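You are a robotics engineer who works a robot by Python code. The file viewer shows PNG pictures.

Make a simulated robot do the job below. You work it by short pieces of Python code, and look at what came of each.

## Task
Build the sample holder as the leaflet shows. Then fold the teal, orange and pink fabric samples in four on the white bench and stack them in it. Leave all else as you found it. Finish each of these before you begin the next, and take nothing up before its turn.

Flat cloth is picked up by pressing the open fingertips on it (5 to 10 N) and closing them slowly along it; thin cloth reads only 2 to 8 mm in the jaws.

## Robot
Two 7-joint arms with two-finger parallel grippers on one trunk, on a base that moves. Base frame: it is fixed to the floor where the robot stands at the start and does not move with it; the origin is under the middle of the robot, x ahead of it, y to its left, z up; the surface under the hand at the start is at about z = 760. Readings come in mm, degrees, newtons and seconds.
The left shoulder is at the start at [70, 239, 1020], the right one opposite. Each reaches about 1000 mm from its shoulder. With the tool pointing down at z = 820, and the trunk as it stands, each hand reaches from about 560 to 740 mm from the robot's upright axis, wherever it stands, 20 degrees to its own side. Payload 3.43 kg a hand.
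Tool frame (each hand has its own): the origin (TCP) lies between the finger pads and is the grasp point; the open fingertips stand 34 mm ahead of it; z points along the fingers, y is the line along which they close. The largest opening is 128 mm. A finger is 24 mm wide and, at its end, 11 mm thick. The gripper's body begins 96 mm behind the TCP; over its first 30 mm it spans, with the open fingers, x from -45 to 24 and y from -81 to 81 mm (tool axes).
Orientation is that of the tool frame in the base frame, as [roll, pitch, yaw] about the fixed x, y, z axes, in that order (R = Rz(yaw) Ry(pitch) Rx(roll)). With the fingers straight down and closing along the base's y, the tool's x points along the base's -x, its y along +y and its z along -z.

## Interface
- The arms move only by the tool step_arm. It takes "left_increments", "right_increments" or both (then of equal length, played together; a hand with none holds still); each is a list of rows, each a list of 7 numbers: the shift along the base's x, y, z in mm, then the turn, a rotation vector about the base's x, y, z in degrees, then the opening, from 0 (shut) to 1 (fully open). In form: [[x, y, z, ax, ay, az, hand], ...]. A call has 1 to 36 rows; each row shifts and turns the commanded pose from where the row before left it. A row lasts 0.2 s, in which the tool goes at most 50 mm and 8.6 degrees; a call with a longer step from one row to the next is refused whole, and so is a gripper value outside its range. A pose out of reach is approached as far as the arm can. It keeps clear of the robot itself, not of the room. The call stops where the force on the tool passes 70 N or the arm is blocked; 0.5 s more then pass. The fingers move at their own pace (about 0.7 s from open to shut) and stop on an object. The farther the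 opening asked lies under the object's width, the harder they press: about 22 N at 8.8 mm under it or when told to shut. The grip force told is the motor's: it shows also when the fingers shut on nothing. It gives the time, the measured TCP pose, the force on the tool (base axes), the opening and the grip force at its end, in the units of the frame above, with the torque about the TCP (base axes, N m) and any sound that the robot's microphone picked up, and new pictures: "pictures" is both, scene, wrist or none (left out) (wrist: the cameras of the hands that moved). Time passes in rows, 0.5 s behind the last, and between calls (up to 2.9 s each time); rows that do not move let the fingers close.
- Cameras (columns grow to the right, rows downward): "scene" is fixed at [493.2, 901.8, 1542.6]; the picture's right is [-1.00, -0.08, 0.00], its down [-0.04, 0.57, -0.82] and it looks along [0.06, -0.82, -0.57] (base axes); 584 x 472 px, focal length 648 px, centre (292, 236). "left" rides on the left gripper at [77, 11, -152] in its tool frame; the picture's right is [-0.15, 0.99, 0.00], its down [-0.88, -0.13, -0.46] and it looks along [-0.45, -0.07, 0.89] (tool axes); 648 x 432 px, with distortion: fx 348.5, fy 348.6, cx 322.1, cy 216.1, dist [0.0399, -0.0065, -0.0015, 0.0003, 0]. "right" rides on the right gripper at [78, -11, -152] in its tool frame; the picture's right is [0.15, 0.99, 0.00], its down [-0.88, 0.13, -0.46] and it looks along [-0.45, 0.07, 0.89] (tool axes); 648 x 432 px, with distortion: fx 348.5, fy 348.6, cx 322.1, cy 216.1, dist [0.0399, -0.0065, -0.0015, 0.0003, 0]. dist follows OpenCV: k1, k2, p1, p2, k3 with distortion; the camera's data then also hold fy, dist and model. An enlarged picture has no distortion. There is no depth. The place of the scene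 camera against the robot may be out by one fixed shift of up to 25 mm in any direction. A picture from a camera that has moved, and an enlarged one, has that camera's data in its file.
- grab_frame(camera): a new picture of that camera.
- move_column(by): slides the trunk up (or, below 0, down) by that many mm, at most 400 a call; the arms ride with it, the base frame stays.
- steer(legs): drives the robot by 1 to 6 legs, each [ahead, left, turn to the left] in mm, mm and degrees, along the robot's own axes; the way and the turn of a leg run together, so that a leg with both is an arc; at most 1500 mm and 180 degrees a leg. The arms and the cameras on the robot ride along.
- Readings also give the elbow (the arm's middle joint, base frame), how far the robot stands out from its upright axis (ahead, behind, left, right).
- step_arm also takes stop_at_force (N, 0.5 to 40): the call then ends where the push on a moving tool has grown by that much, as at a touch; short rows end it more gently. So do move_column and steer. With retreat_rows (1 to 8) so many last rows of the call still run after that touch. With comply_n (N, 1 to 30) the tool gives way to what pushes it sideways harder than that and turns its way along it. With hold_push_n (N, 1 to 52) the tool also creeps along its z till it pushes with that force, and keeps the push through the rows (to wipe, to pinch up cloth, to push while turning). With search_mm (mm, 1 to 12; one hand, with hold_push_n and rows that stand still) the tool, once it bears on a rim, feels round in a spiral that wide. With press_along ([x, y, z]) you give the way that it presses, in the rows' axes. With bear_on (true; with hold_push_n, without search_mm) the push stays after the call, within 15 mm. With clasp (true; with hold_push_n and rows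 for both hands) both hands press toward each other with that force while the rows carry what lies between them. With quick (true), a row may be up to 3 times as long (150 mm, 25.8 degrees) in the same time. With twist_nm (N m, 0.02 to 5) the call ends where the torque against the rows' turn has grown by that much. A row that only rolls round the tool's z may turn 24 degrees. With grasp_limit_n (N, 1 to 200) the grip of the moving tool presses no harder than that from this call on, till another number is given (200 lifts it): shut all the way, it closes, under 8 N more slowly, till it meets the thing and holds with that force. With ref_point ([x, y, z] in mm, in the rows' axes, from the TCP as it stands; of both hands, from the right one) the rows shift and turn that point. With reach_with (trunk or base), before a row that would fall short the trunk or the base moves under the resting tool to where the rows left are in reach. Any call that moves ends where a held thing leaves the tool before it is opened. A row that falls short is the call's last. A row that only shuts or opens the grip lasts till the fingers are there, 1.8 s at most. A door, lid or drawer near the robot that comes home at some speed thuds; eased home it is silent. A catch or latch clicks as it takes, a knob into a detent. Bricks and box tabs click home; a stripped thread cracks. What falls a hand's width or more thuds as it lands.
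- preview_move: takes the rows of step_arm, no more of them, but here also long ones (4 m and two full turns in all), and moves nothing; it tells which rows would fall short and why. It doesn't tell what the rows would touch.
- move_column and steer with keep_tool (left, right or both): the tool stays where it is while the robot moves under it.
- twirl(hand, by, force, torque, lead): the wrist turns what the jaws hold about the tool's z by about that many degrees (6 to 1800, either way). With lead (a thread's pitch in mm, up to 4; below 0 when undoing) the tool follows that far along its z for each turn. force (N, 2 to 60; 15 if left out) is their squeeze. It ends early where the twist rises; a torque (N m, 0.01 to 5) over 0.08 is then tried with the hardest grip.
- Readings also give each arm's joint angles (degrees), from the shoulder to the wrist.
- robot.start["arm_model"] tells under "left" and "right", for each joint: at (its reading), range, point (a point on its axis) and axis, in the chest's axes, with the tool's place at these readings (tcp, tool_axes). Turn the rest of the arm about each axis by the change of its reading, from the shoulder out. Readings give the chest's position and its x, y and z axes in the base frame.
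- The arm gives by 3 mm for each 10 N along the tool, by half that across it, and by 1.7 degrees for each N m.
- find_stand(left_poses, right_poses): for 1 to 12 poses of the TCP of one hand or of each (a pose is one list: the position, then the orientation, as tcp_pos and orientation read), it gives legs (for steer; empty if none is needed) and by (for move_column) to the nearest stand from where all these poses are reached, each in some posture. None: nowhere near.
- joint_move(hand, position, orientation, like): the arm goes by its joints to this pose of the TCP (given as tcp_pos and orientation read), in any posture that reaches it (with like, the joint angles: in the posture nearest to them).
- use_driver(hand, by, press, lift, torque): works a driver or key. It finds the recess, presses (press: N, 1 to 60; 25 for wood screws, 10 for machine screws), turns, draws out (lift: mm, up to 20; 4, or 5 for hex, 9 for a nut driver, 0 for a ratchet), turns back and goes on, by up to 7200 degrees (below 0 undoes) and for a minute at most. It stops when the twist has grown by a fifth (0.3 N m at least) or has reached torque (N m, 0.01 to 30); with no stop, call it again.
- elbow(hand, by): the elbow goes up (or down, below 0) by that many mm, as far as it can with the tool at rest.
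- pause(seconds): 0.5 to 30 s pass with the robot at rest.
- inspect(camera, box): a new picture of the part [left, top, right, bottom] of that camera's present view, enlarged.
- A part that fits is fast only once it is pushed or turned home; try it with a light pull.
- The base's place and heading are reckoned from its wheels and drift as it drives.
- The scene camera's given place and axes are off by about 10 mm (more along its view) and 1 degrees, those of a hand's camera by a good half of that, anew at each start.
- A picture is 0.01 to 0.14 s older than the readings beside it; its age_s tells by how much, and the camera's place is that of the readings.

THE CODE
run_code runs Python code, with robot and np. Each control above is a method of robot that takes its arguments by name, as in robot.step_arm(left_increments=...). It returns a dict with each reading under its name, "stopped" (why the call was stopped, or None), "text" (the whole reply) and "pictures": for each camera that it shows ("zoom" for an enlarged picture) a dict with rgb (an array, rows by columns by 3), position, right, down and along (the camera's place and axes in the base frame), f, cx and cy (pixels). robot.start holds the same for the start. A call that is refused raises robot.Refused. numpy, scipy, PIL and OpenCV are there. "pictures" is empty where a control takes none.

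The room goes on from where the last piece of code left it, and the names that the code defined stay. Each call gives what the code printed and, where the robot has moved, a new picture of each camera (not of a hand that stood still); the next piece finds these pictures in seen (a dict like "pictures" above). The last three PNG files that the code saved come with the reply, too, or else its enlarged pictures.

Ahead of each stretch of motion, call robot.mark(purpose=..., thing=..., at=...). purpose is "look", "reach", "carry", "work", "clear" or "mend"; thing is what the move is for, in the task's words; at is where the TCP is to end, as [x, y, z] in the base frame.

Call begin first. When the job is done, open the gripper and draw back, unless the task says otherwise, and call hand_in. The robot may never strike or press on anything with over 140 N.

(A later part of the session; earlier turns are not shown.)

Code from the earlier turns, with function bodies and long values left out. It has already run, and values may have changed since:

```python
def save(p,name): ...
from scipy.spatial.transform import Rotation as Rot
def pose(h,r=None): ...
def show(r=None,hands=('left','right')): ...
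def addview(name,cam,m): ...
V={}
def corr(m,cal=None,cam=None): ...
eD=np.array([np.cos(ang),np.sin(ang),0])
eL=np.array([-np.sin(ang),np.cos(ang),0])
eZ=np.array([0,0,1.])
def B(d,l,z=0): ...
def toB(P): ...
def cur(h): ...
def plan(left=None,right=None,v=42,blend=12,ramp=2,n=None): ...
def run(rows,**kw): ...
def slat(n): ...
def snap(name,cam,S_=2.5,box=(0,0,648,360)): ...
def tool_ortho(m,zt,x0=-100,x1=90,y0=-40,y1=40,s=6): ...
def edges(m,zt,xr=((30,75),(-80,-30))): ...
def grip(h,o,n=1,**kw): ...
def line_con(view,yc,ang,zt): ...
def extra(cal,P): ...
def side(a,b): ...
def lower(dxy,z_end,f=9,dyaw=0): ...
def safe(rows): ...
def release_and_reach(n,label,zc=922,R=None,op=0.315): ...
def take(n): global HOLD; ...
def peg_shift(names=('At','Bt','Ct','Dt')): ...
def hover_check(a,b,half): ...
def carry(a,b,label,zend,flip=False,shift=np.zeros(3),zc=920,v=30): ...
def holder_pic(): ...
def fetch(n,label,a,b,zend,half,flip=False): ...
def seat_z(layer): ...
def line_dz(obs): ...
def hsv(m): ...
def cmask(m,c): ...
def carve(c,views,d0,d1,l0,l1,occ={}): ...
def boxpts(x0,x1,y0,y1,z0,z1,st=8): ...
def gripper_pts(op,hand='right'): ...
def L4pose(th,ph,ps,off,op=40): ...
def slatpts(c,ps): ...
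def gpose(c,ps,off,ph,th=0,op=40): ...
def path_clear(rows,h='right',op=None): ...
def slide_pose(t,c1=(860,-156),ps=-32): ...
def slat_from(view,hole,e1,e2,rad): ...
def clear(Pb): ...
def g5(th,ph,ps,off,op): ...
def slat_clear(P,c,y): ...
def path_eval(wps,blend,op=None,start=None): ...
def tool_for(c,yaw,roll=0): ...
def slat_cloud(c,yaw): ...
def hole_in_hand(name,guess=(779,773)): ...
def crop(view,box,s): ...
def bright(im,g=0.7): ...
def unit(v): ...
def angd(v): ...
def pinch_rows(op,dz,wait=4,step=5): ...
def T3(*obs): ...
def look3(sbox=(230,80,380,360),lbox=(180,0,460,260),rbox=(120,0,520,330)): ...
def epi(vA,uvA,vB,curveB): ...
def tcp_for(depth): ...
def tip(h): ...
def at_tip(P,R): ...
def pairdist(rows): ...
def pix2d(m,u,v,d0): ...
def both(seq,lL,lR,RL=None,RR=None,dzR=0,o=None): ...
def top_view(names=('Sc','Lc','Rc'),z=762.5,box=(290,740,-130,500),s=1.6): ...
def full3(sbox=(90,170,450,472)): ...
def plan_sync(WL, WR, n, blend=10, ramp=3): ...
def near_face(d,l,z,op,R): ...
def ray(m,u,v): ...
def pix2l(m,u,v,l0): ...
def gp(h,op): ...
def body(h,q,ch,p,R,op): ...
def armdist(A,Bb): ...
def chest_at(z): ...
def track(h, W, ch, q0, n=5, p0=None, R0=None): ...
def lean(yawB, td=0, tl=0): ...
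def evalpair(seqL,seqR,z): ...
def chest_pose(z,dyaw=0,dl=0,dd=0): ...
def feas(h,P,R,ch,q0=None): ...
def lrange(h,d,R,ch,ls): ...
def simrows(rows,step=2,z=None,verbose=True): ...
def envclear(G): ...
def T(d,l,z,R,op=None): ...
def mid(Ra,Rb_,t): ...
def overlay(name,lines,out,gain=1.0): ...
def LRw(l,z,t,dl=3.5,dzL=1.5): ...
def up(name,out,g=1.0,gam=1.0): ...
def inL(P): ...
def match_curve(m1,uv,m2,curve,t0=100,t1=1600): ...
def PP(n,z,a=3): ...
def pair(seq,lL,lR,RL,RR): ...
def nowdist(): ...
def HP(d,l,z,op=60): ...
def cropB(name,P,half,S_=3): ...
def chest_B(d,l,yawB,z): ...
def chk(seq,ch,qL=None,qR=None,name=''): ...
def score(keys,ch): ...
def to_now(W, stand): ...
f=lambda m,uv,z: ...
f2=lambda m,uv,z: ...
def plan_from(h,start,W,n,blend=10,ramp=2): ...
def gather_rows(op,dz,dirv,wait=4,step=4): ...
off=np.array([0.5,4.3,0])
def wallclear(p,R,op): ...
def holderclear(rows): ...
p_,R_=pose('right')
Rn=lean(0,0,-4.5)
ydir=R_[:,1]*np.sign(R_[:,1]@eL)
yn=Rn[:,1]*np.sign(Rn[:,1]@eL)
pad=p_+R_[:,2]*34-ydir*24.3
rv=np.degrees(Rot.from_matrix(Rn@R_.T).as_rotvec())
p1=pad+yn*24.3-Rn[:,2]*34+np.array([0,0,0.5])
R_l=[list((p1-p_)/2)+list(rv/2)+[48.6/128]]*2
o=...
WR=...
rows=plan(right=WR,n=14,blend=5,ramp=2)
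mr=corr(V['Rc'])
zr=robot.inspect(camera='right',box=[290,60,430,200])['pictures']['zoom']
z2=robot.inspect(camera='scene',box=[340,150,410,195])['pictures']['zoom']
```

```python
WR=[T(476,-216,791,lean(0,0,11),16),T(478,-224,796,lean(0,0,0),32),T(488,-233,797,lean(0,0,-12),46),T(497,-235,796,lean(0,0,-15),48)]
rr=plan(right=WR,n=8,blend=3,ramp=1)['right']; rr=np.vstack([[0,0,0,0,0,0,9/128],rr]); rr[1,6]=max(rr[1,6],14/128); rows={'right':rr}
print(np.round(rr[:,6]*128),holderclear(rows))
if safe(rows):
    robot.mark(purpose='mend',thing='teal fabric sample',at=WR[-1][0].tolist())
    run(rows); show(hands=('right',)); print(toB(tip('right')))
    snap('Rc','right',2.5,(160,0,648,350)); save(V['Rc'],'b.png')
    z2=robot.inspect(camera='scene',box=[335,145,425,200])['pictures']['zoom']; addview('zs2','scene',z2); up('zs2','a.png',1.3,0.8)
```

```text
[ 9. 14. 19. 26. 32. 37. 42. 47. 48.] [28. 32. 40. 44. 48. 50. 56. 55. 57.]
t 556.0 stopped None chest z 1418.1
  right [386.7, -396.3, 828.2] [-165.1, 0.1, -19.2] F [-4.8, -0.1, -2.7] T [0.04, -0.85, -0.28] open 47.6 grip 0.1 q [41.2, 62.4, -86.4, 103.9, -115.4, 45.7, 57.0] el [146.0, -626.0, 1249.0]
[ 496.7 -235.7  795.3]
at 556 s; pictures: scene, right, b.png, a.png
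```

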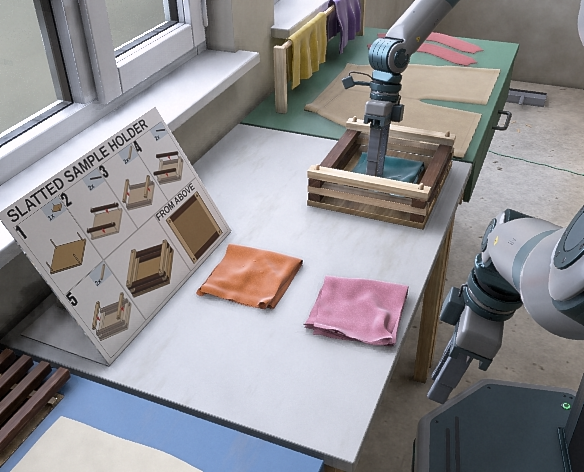

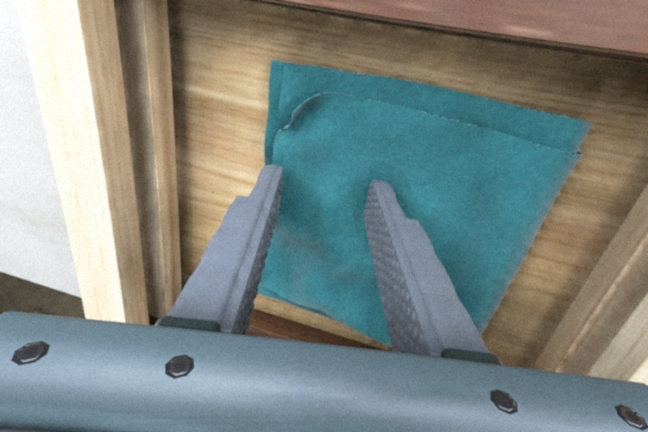

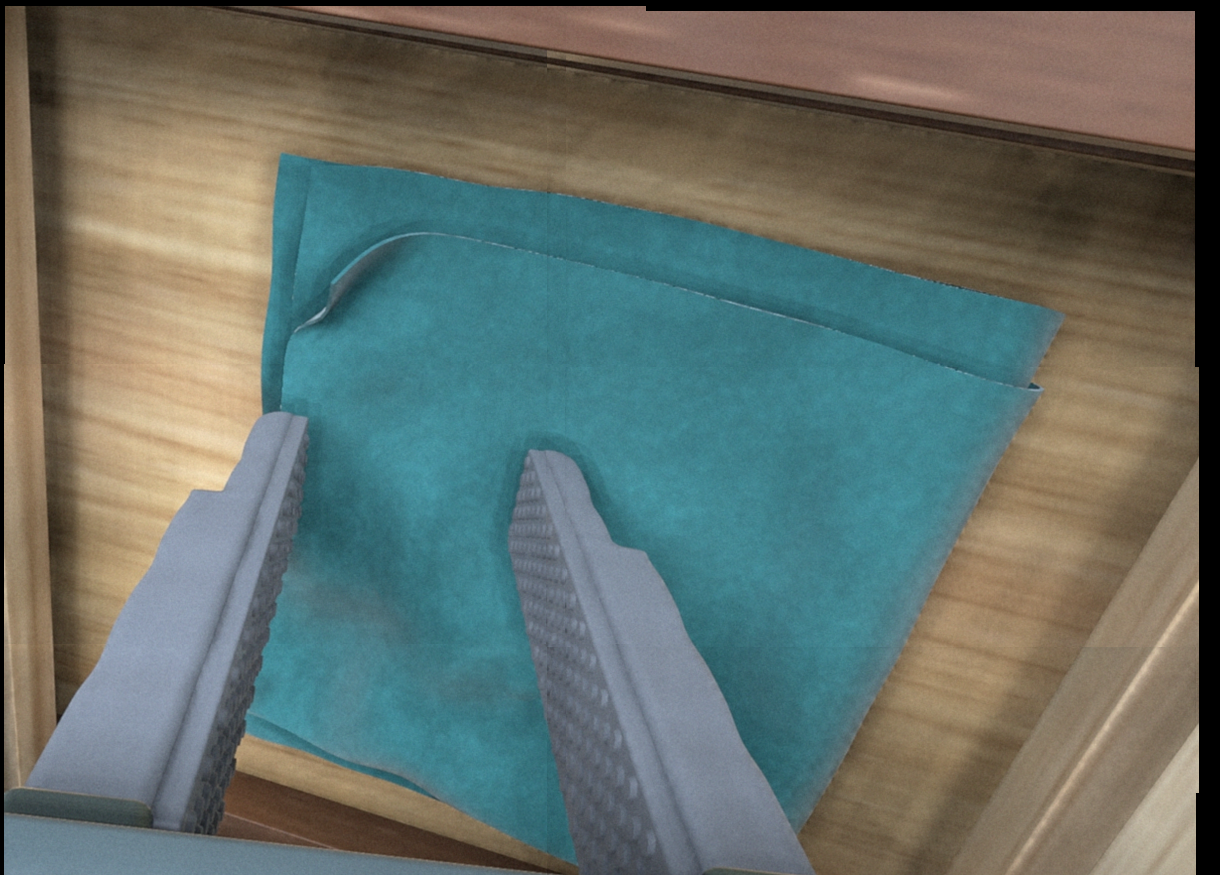

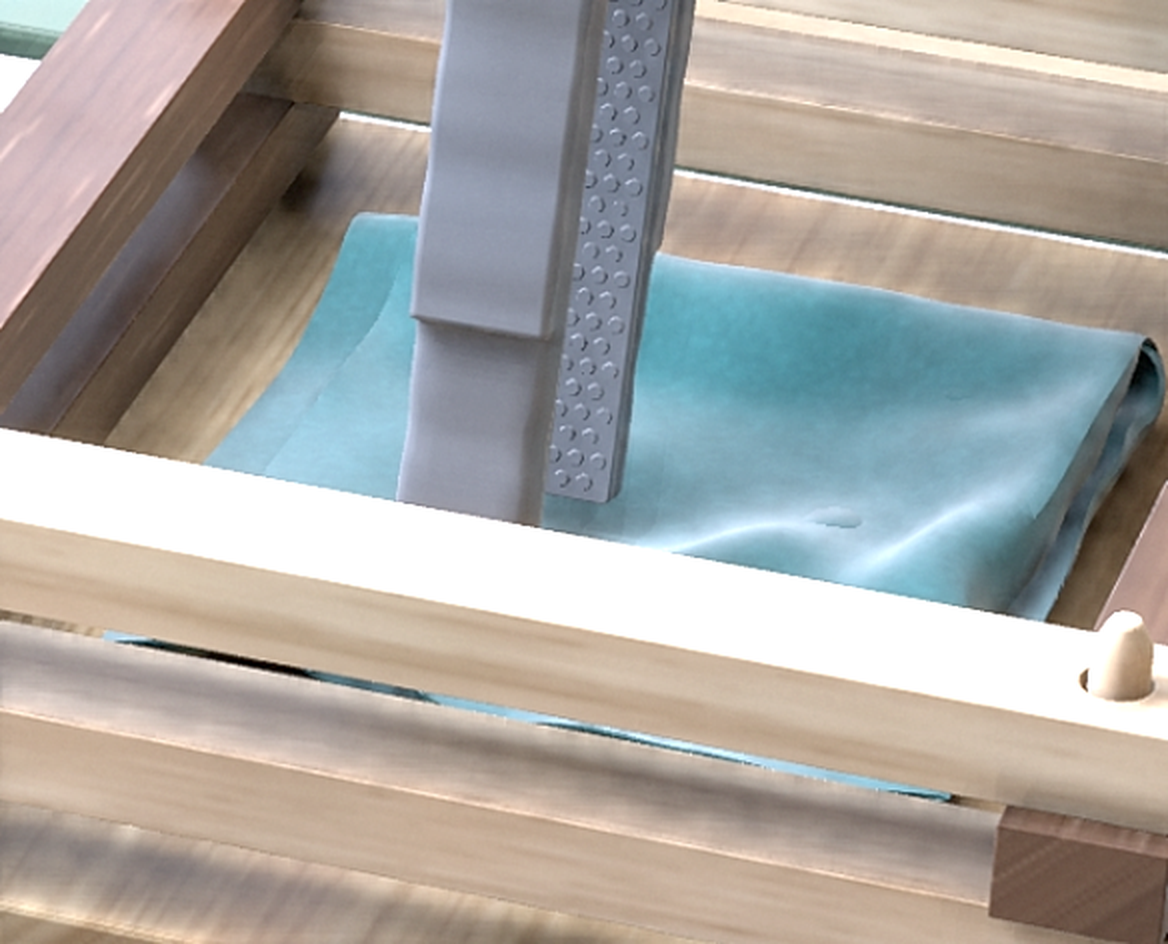

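```python
import inspect as _i
show()
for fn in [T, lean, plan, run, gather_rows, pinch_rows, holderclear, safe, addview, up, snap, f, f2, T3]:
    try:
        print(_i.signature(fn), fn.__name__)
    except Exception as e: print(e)
```

```text
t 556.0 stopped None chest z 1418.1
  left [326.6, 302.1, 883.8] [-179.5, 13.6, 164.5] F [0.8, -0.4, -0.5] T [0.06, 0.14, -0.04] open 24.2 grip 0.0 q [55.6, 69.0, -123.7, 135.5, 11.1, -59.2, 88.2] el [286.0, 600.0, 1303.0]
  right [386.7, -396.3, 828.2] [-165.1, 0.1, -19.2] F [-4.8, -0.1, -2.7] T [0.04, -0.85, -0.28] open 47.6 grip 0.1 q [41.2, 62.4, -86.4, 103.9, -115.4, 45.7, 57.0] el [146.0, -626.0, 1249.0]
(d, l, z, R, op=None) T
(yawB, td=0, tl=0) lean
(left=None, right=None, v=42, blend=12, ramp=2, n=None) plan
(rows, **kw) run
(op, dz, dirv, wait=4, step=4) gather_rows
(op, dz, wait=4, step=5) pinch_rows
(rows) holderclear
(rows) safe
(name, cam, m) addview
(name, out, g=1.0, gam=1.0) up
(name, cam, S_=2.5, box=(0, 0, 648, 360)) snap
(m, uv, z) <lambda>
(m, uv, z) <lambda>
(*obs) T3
at 556 s; pictures: none, as the robot has not moved
```

```python
from PIL import Image
r1=robot.grab_frame(camera='scene'); p=r1['pictures']['scene']; Image.fromarray(p['rgb']).resize((1168,944),Image.LANCZOS).save('a.png')
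r2=robot.grab_frame(camera='right'); p=r2['pictures']['right']; Image.fromarray(p['rgb']).resize((1296,864),Image.LANCZOS).save('b.png')
r3=robot.grab_frame(camera='left'); p=r3['pictures']['left']; Image.fromarray(p['rgb']).resize((1296,864),Image.LANCZOS).save('c.png')
import inspect as _i
```

```text
at 556 s; pictures: a.png, b.png, c.png
```

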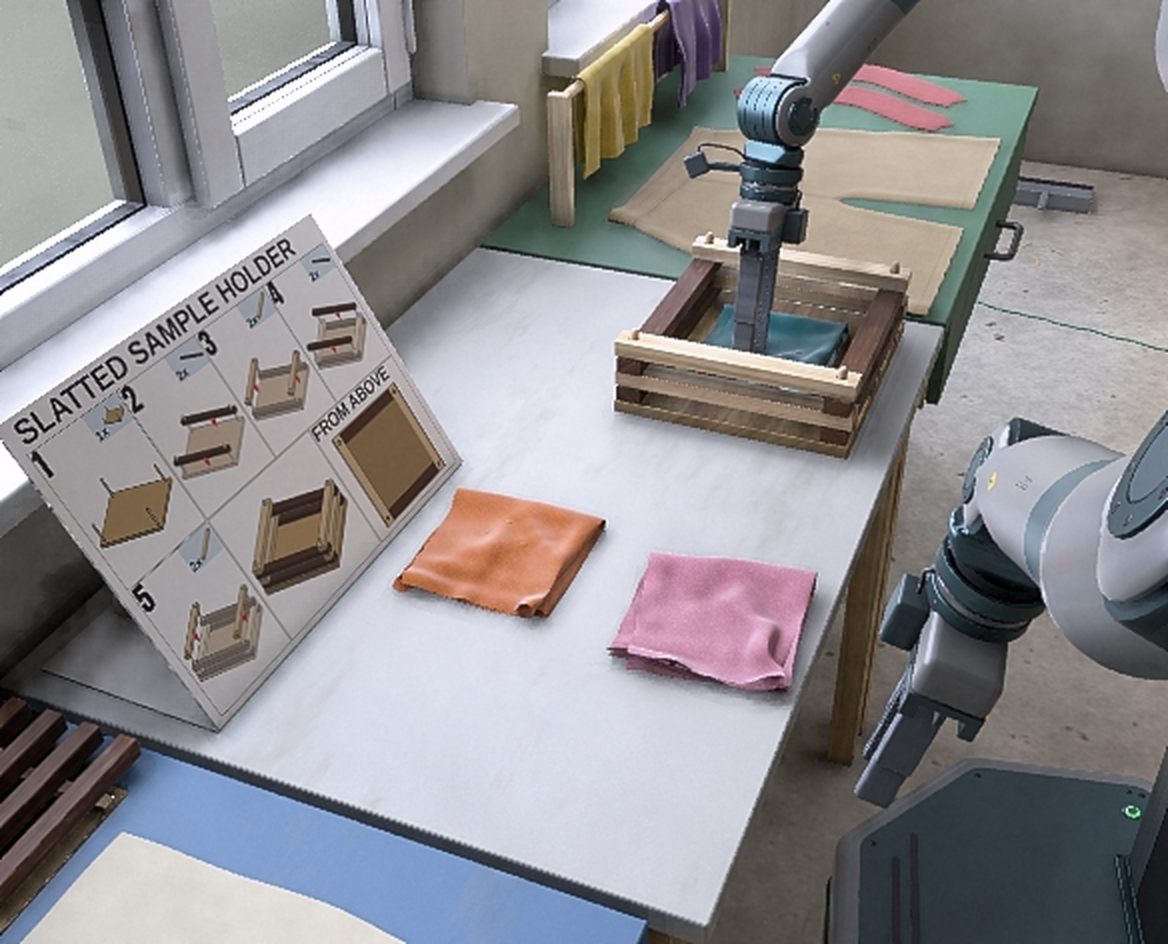

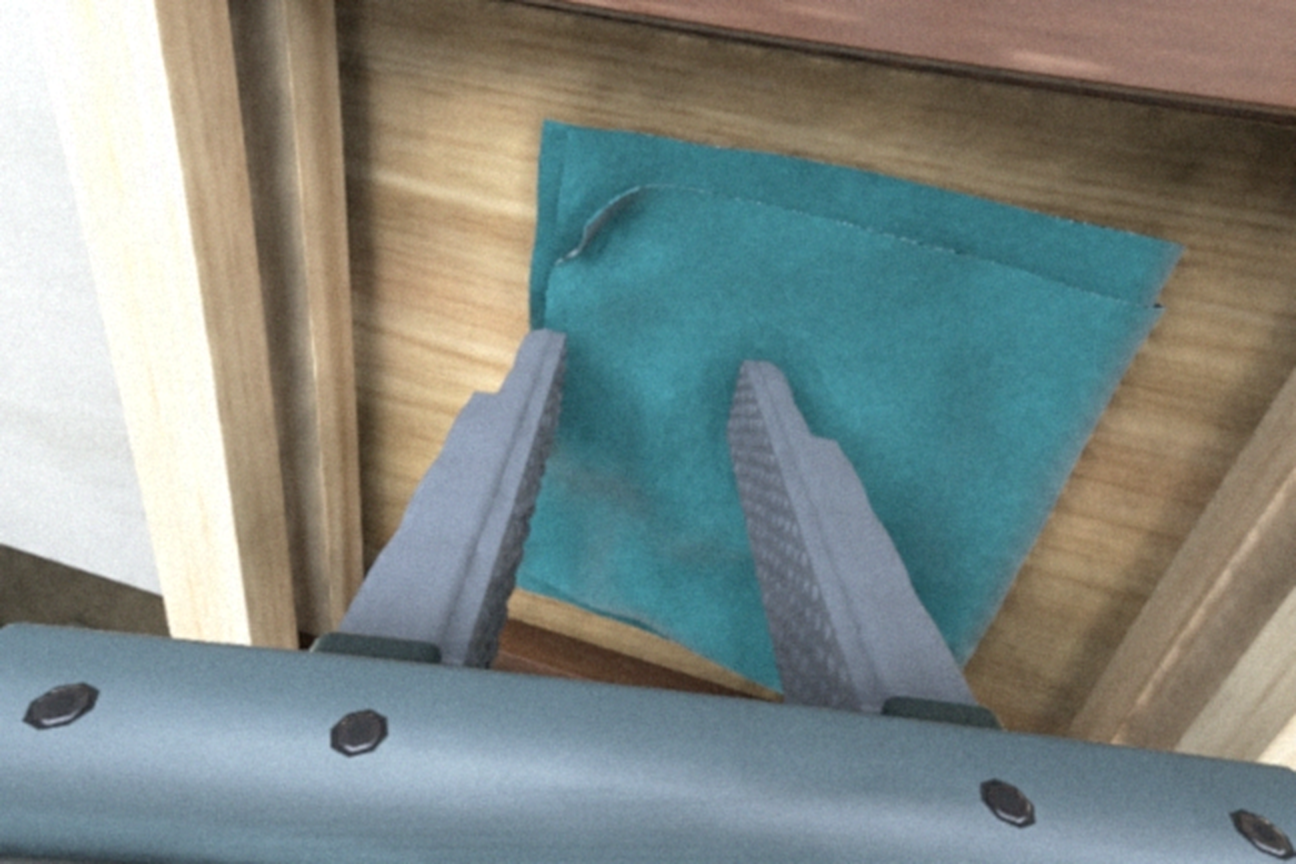

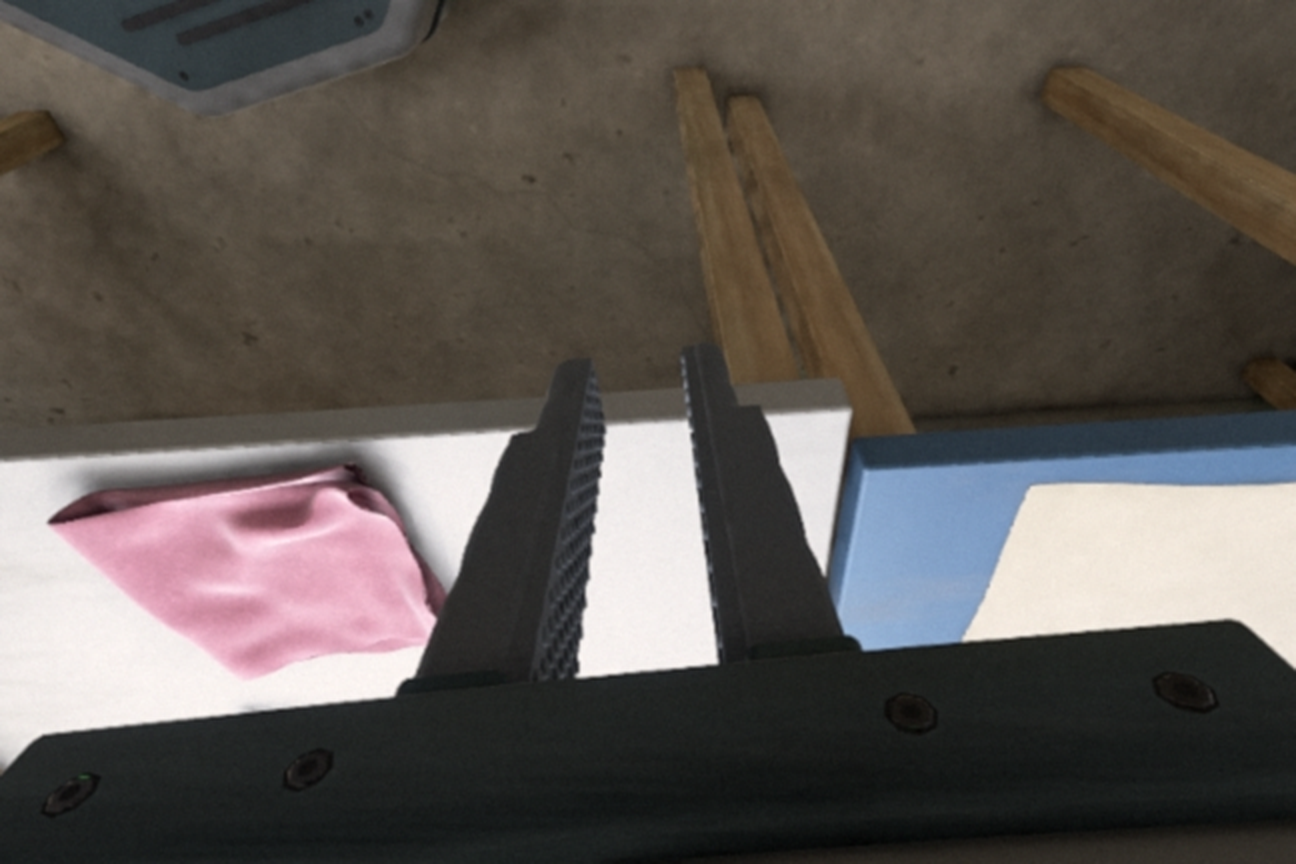

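```python
snap('Rk','right',4,(230,40,390,170)); save('Rk','a.png') if False else None
a=V['Rk']['rgb']; print(a.shape)
Image.fromarray(a).save('a.png')
r=robot.inspect(camera='scene',box=[185,230,325,325]); z=r['pictures']['zoom']; print(z['rgb'].shape)
addview('So','scene',z); Image.fromarray(z['rgb']).resize((z['rgb'].shape[1]*2,z['rgb'].shape[0]*2),Image.LANCZOS).save('b.png')
r=robot.inspect(camera='scene',box=[335,135,445,200]); z=r['pictures']['zoom']; print(z['rgb'].shape)
addview('St','scene',z); Image.fromarray(z['rgb']).resize((z['rgb'].shape[1]*2,z['rgb'].shape[0]*2),Image.LANCZOS).save('c.png')
```

```text
(520, 640, 3)
(472, 584, 3)
(472, 584, 3)
at 556 s; pictures: a.png, b.png, c.png
```

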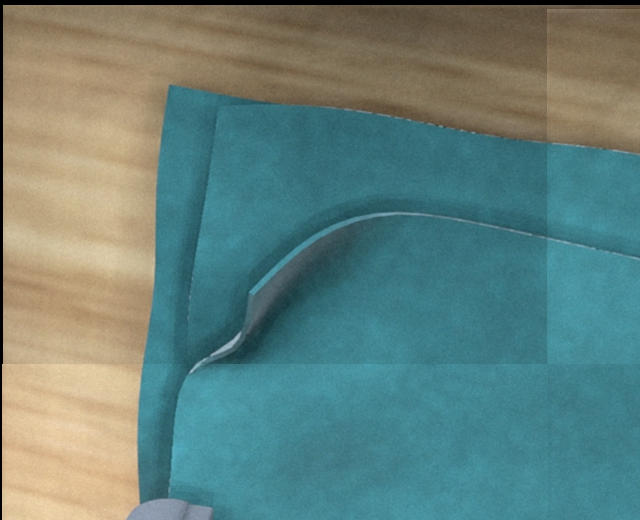

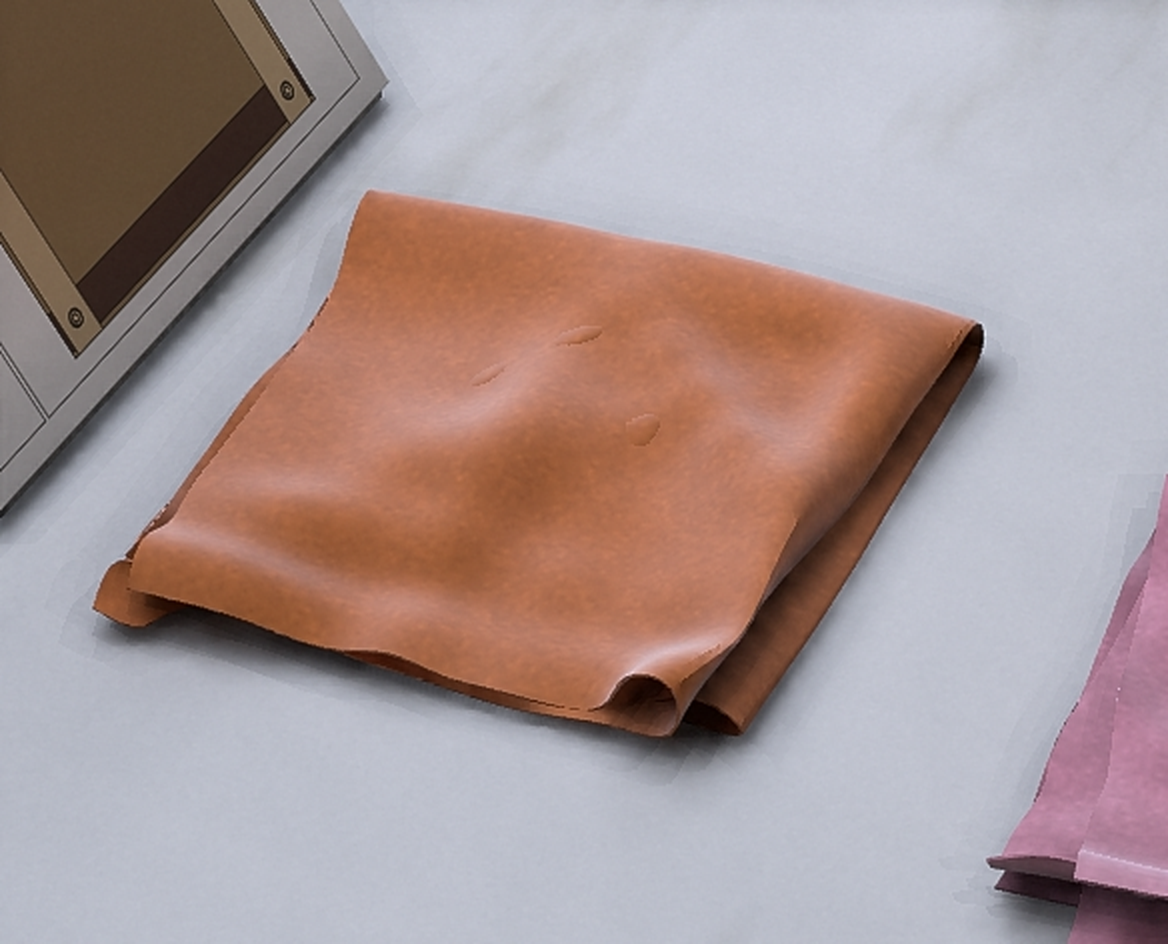

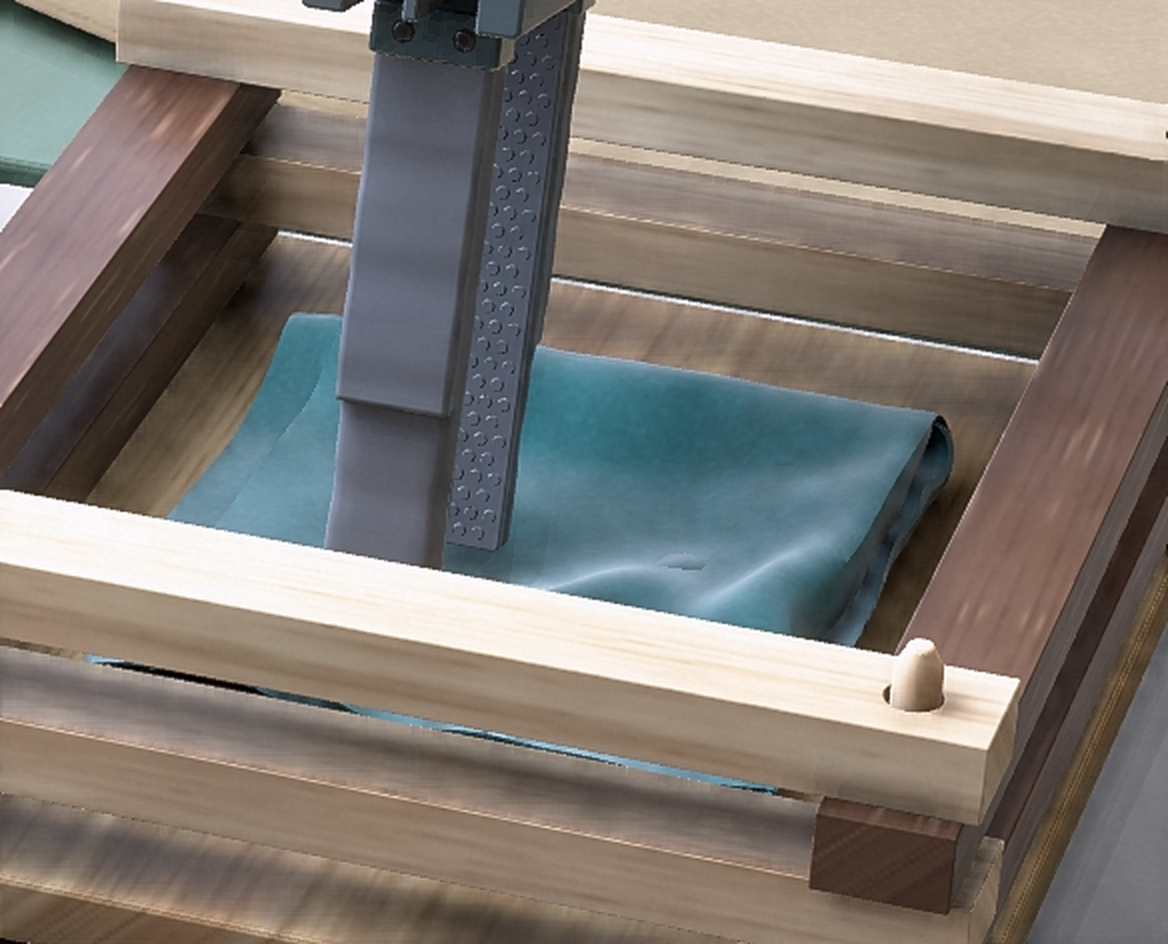

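```python
print(list(V.keys())[-40:])
m=addview('Rn','right',r2['pictures']['right'])
for uv in [(560,262),(590,240),(620,205),(650,187),(543,121),(565,133)]:
    print(uv, np.round(f2(m,uv,786),1))
m=V['So']
for uv,z in [((370,190),770),((675,245),775),((980,325),778),((740,735),763),((680,735),765),((95,608),763),((130,590),770)]:
    print(uv, np.round(f2(m,uv,z),1))
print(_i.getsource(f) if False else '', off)
```

```text
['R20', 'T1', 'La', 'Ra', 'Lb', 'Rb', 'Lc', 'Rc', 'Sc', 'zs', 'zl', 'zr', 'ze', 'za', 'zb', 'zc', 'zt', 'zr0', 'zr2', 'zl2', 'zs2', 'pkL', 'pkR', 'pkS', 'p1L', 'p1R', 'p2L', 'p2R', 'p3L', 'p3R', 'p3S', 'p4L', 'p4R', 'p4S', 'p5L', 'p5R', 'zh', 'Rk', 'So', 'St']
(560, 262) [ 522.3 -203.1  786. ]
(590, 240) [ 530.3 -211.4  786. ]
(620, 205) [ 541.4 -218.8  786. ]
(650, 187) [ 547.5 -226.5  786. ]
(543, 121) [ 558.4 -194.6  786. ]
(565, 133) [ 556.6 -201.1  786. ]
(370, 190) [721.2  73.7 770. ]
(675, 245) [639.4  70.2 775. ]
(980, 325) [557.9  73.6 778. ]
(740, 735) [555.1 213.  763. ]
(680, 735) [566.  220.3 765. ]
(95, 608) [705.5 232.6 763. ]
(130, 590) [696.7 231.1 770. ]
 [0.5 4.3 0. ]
at 556 s; pictures: none, as the robot has not moved
```

```python
m=corr(V['So'])
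for uv,z in [((370,190),770),((675,245),775),((980,325),778),((740,735),763),((680,735),765),((95,608),763),((130,590),770)]:
    print(uv, np.round(f2(m,uv,z)+off,1))
m=corr(V['Rn'])
for uv in [(560,262),(590,240),(620,205),(650,187),(543,121),(565,133)]:
    print(uv, np.round(f2(m,uv,786),1))
print([ (k,V[k]['cam']) for k in list(V.keys())[-40:]])
```

```text
(370, 190) [702.4  96.1 770. ]
(675, 245) [619.9  95.1 775. ]
(980, 325) [538.2 100.9 778. ]
(740, 735) [538.4 237.6 763. ]
(680, 735) [549.5 244.5 765. ]
(95, 608) [690.4 252.8 763. ]
(130, 590) [681.4 251.4 770. ]
(560, 262) [ 521.5 -202.   786. ]
(590, 240) [ 529.3 -210.   786. ]
(620, 205) [ 540.1 -217.3  786. ]
(650, 187) [ 546.1 -224.7  786. ]
(543, 121) [ 556.7 -193.6  786. ]
(565, 133) [ 554.9 -199.9  786. ]
[('T1', 'right'), ('La', 'left'), ('Ra', 'right'), ('Lb', 'left'), ('Rb', 'right'), ('Lc', 'left'), ('Rc', 'right'), ('Sc', 'scene'), ('zs', 'scene'), ('zl', 'left'), ('zr', 'right'), ('ze', 'right'), ('za', 'right'), ('zb', 'left'), ('zc', 'scene'), ('zt', 'scene'), ('zr0', 'right'), ('zr2', 'right'), ('zl2', 'left'), ('zs2', 'scene'), ('pkL', 'left'), ('pkR', 'right'), ('pkS', 'scene'), ('p1L', 'left'), ('p1R', 'right'), ('p2L', 'left'), ('p2R', 'right'), ('p3L', 'left'), ('p3R', 'right'), ('p3S', 'scene'), ('p4L', 'left'), ('p4R', 'right'), ('p4S', 'scene'), ('p5L', 'left'), ('p5R', 'right'), ('zh', 'scene'), ('Rk', 'right'), ('So', 'scene'), ('St', 'scene'), ('Rn', 'right')]
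at 556 s; pictures: none, as the robot has not moved
```

```python
R1=lean(0,0,-4); R2=lean(0,0,2)
w=[T(512,-243,792,R1,26),T(530,-228,790,lean(0,0,1),22),T(553,-205,789,R2,22),T(556,-199,800,R2,22)]
rows1=plan(right=w,v=12,blend=6)
print(len(rows1['right']), holderclear(rows1), safe(rows1))
sim=np.cumsum(rows1['right'][:,:3],0)
p,R,o=cur('right')
for a in rows1['right']:
    p=p+a[:3]; R=Rot.from_rotvec(np.radians(a[3:6])).as_matrix()@R
    t=p+R[:,2]*34; h=a[6]*64+5.5
    print(np.round(toB(t+R[:,1]*h)),np.round(toB(t-R[:,1]*h)))
```

```text
14 [58. 59. 64. 63. 60. 57. 53. 46. 38. 30. 22. 16. 13. 12.] True
[ 498. -264.  788.] [ 497. -208.  802.]
[ 500. -264.  788.] [ 499. -210.  801.]
[ 502. -263.  789.] [ 502. -213.  799.]
[ 505. -263.  790.] [ 505. -216.  797.]
[ 508. -262.  790.] [ 508. -220.  795.]
[ 511. -261.  791.] [ 511. -222.  794.]
[ 515. -258.  791.] [ 515. -222.  793.]
[ 522. -252.  790.] [ 522. -217.  791.]
[ 530. -245.  790.] [ 530. -211.  790.]
[ 538. -237.  790.] [ 538. -204.  789.]
[ 546. -229.  790.] [ 546. -196.  789.]
[ 552. -222.  792.] [ 552. -189.  791.]
[ 555. -217.  797.] [ 555. -184.  796.]
[ 556. -215.  801.] [ 556. -183.  799.]
at 556 s; pictures: scene
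```

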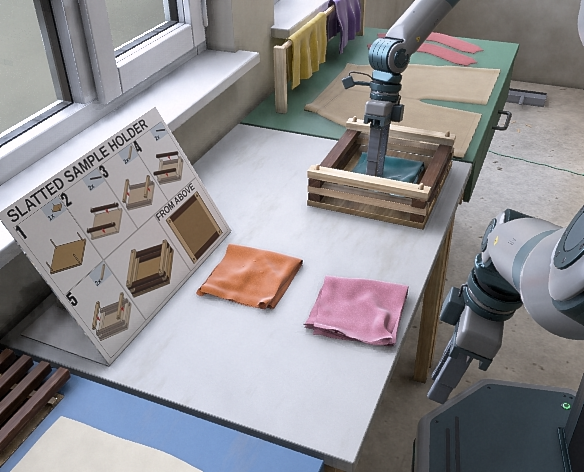

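```python
robot.mark(purpose='work',thing='teal fabric sample (smooth its corner)',at=at_tip(B(556,-199,800),R2).tolist())
up_=np.array([list(eZ*z_+eL*l_+eD*d_)+[0,0,0,22/128] for d_,l_,z_ in [(-1,1,16),(-1,2,26),(0,4,26),(1,7,18),(1,6,6)]])
rows={'right':np.vstack([rows1['right'],up_])}
print(holderclear(rows))
run(rows); show(hands=('right',)); print(toB(tip('right')))
```

```text
[58. 59. 64. 63. 60. 57. 53. 46. 38. 30. 22. 16. 13. 12. 13. 16. 29. 38. 41.]
t 560.6 stopped None chest z 1418.4
  right [464.8, -353.1, 925.9] [178.3, 0.0, -19.6] F [-5.8, 0.0, -3.5] T [-0.11, -1.02, -0.06] open 22.6 grip 0.0 q [56.4, 51.1, -85.8, 108.8, -118.1, 77.8, 72.8] el [246.0, -587.0, 1258.0]
[ 556.  -178.7  891.9]
at 561 s; pictures: scene, right
```

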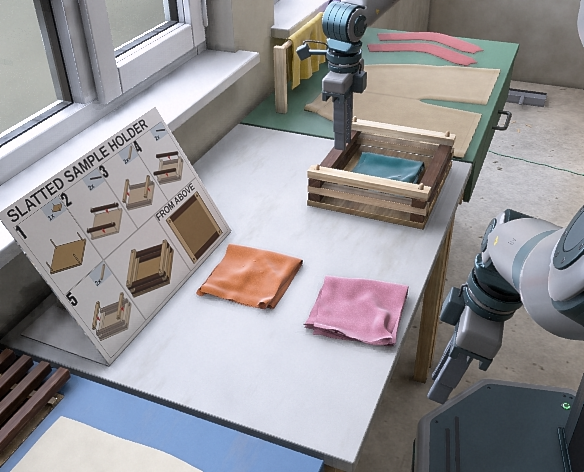

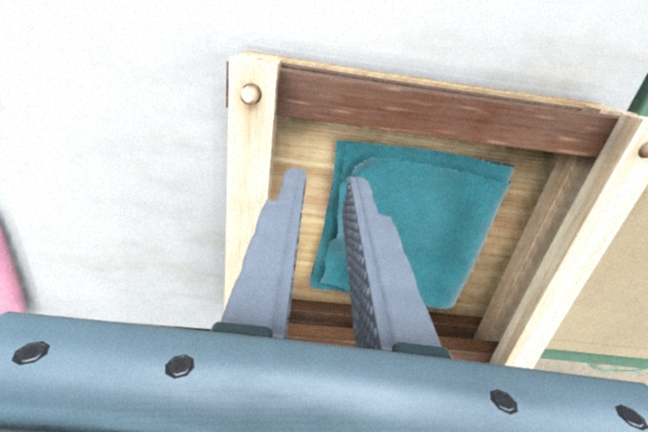

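```python
snap('Rk2','right',5,(295,125,525,320)); Image.fromarray(V['Rk2']['rgb']).save('a.png'); print(V['Rk2']['rgb'].shape)
```

```text
(975, 1150, 3)
at 561 s; pictures: a.png
```

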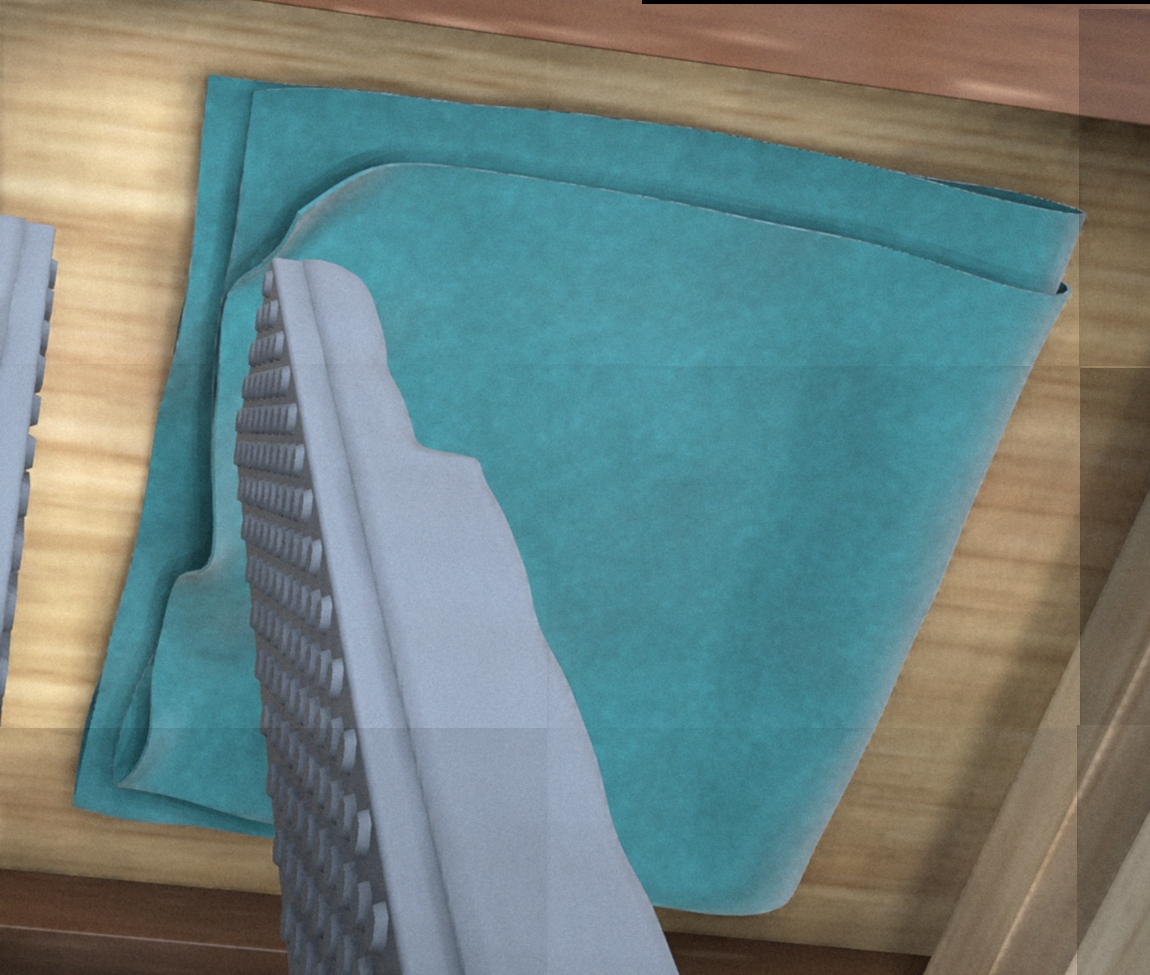

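```python
RG=lean(2,0,-7)
w=[T(575,-90,888,lean(0,0,-1),22),T(612,60,845,RG,22),T(619,88,812,RG,22)]
rows=plan(right=w,v=42,blend=30)
print(len(rows['right']),holderclear(rows),safe(rows))
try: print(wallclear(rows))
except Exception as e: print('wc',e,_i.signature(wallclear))
```

```text
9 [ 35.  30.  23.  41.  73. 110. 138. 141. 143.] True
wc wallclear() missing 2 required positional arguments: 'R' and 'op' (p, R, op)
at 561 s; pictures: scene
```

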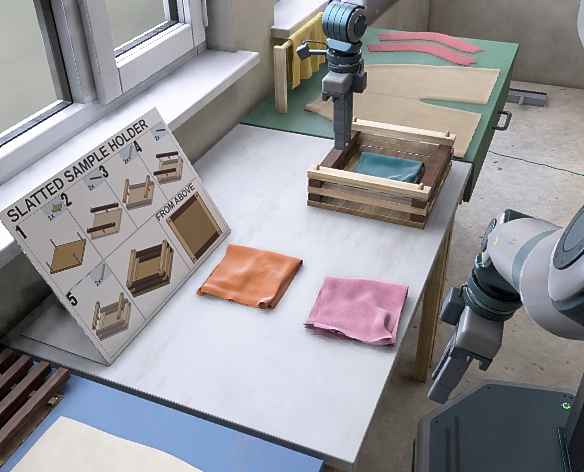

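```python
robot.mark(purpose='reach',thing='orange fabric sample',at=at_tip(B(619,98,762),RG).tolist())
run(rows); show(hands=('right',)); print(toB(tip('right')))
```

```text
t 563.5 stopped None chest z 1418.1
  right [611.4, -126.7, 845.7] [-173.4, -0.5, -17.6] F [-6.0, -0.9, -3.2] T [0.13, -1.08, -0.18] open 22.6 grip 0.0 q [54.9, 17.3, -84.1, 72.8, -118.9, 69.4, 67.5] el [371.0, -384.0, 1181.0]
[618.8  88.6 811.9]
at 564 s; pictures: scene, right
```

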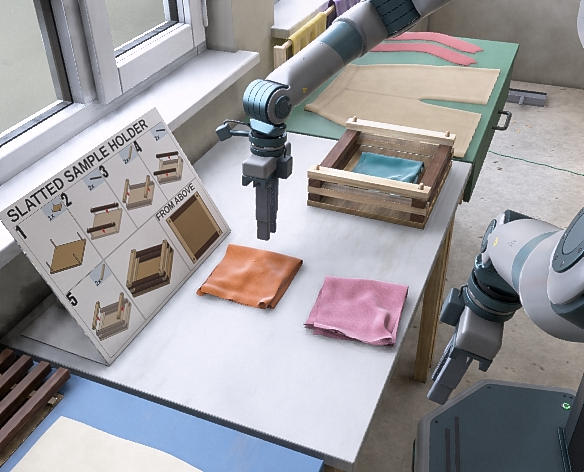

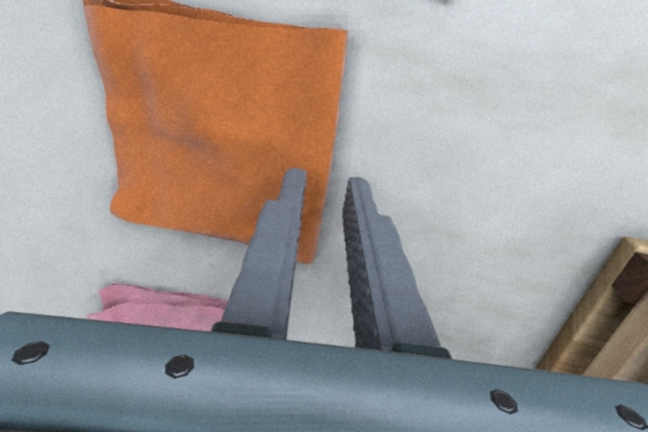

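```python
snap('Ro','right',3,(60,20,460,340)); Image.fromarray(V['Ro']['rgb']).save('a.png'); print(V['Ro']['rgb'].shape)
r=robot.inspect(camera='scene',box=[185,215,325,325]); z=r['pictures']['zoom']
addview('So2','scene',z); up('So2','b.png')
```

```text
(960, 1200, 3)
at 564 s; pictures: a.png, b.png
```

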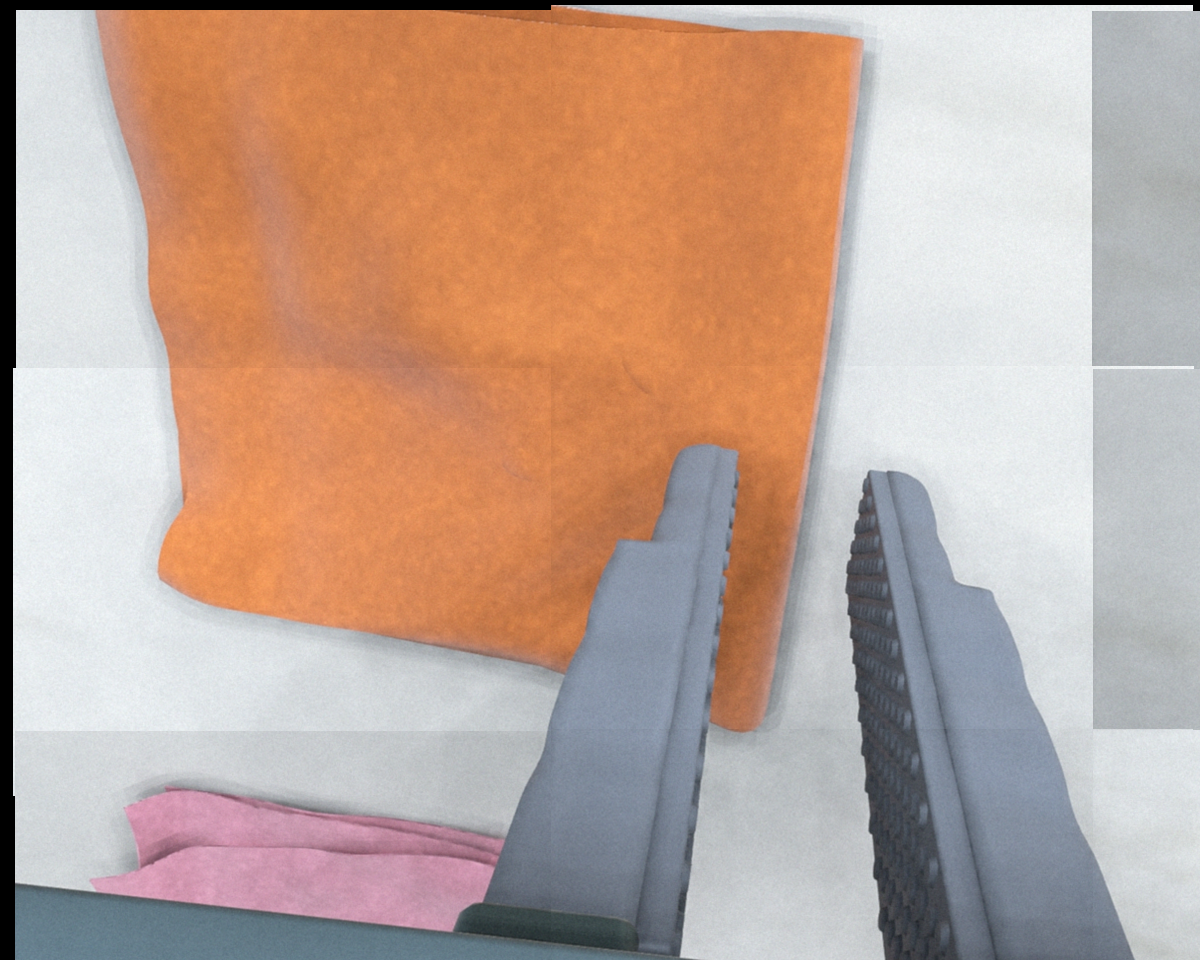

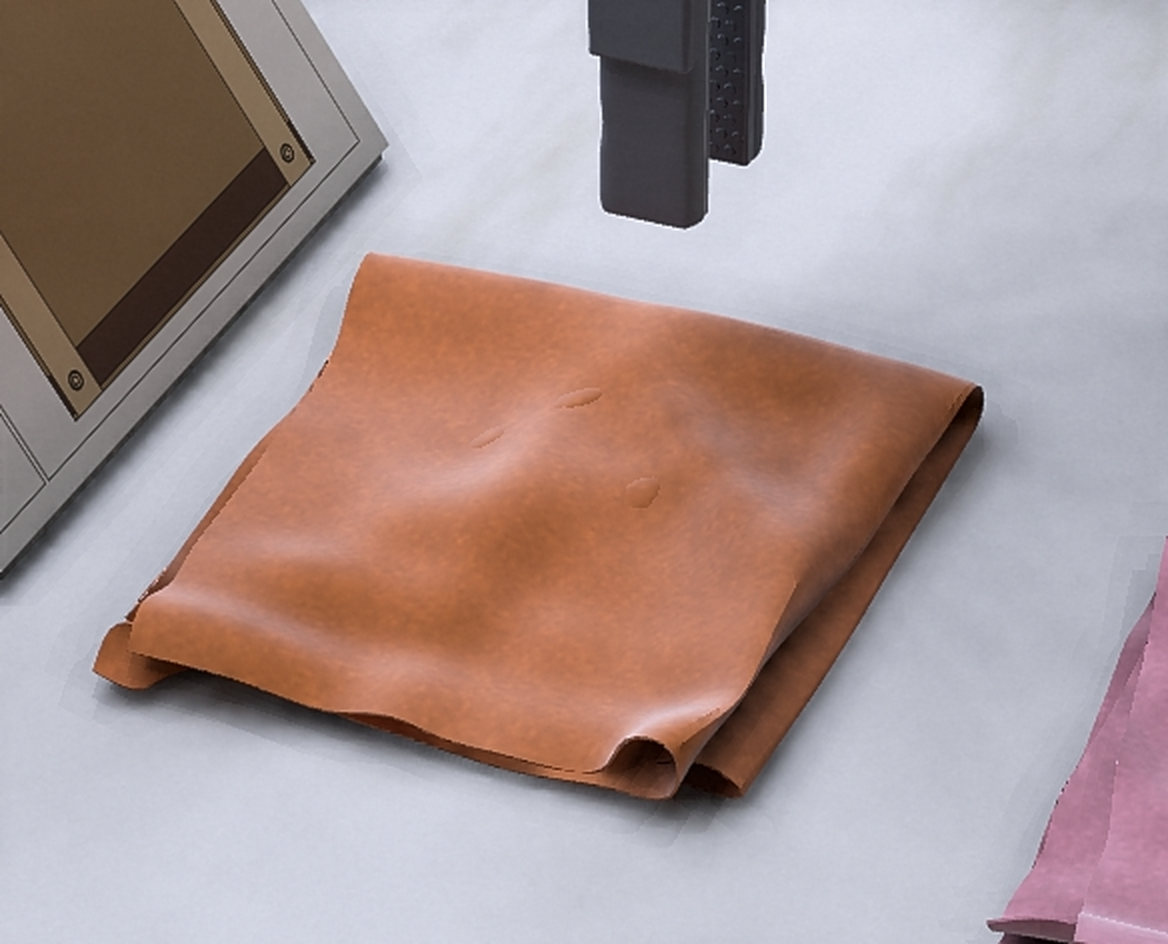

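```python
T3(('Ro',861,39),('So2',368/2,254/2)); T3(('Ro',752,731),('So2',978/2,390/2))
m=corr(V['Ro'])
for uv in [(861,39),(845,200),(830,320),(815,410),(800,510),(780,630),(762,722)]:
    print(uv,np.round(f(m,uv,768),1),np.round(f(m,uv,776),1))
ms=corr(V['So2'])
for uv in [(368,254),(520,280),(675,308),(830,345),(975,385)]:
    print(uv,[np.round(f2(ms,uv,z)+off,1) for z in (772,780,788)])
```

```text
[699.4  96.2 773.2] err [0.4 0.4]
[541.   89.8 771.5] err [0. 0.]
(861, 39) [699.1  96.3 768. ] [698.9  95.8 776. ]
(845, 200) [670.2  93.3 768. ] [671.   92.9 776. ]
(830, 320) [645.9  91.4 768. ] [647.6  91.1 776. ]
(815, 410) [625.9  90.7 768. ] [628.3  90.4 776. ]
(800, 510) [601.8  89.4 768. ] [605.   89.2 776. ]
(780, 630) [569.6  88.2 768. ] [573.9  88.  776. ]
(762, 722) [542.   87.9 768. ] [547.4  87.7 776. ]
(368, 254) [array([701.1,  99.2, 772. ]), array([695.4, 108.8, 780. ]), array([689.7, 118.5, 788. ])]
(520, 280) [array([661.6,  95.2, 772. ]), array([656.3, 104.8, 780. ]), array([651. , 114.4, 788. ])]
(675, 308) [array([621.6,  91.6, 772. ]), array([616.7, 101.3, 780. ]), array([611.9, 111. , 788. ])]
(830, 345) [array([580.9,  91.4, 772. ]), array([576.4, 101.1, 780. ]), array([571.9, 110.7, 788. ])]
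(975, 385) [array([542.7,  93.1, 772. ]), array([538.6, 102.8, 780. ]), array([534.5, 112.4, 788. ])]
at 564 s; pictures: none, as the robot has not moved
```

```python
RG=lean(3,0,-9)
rows=plan(right=[T(620,97,790,RG,22),T(620,99.5,769,RG,22)],v=18,blend=6)
print(len(rows['right']))
run(rows)
dv=-RG[:,1].copy(); dv[2]=0; dv/=np.linalg.norm(dv)
if dv@eL<0: dv=-dv
print(dv, toB(tip('right')))
r=run({'right':gather_rows(22,3,dv,wait=4,step=3.2)},hold_push_n=6)
show(hands=('right',)); print(toB(tip('right')))
```

```text
4
[0.3 1.  0. ] [620.2  98.1 768.8]
t 567.8 stopped None chest z 1418.1
  right [619.4, -108.6, 796.5] [-170.9, -0.6, -16.4] F [-6.2, -3.0, 2.4] T [-0.01, -1.1, -0.2] open 2.8 grip 14.5 q [51.8, 12.7, -83.9, 62.3, -118.6, 62.5, 60.7] el [366.0, -350.0, 1158.0]
[620.2 109.8 762.9]
at 568 s; pictures: scene, right
```

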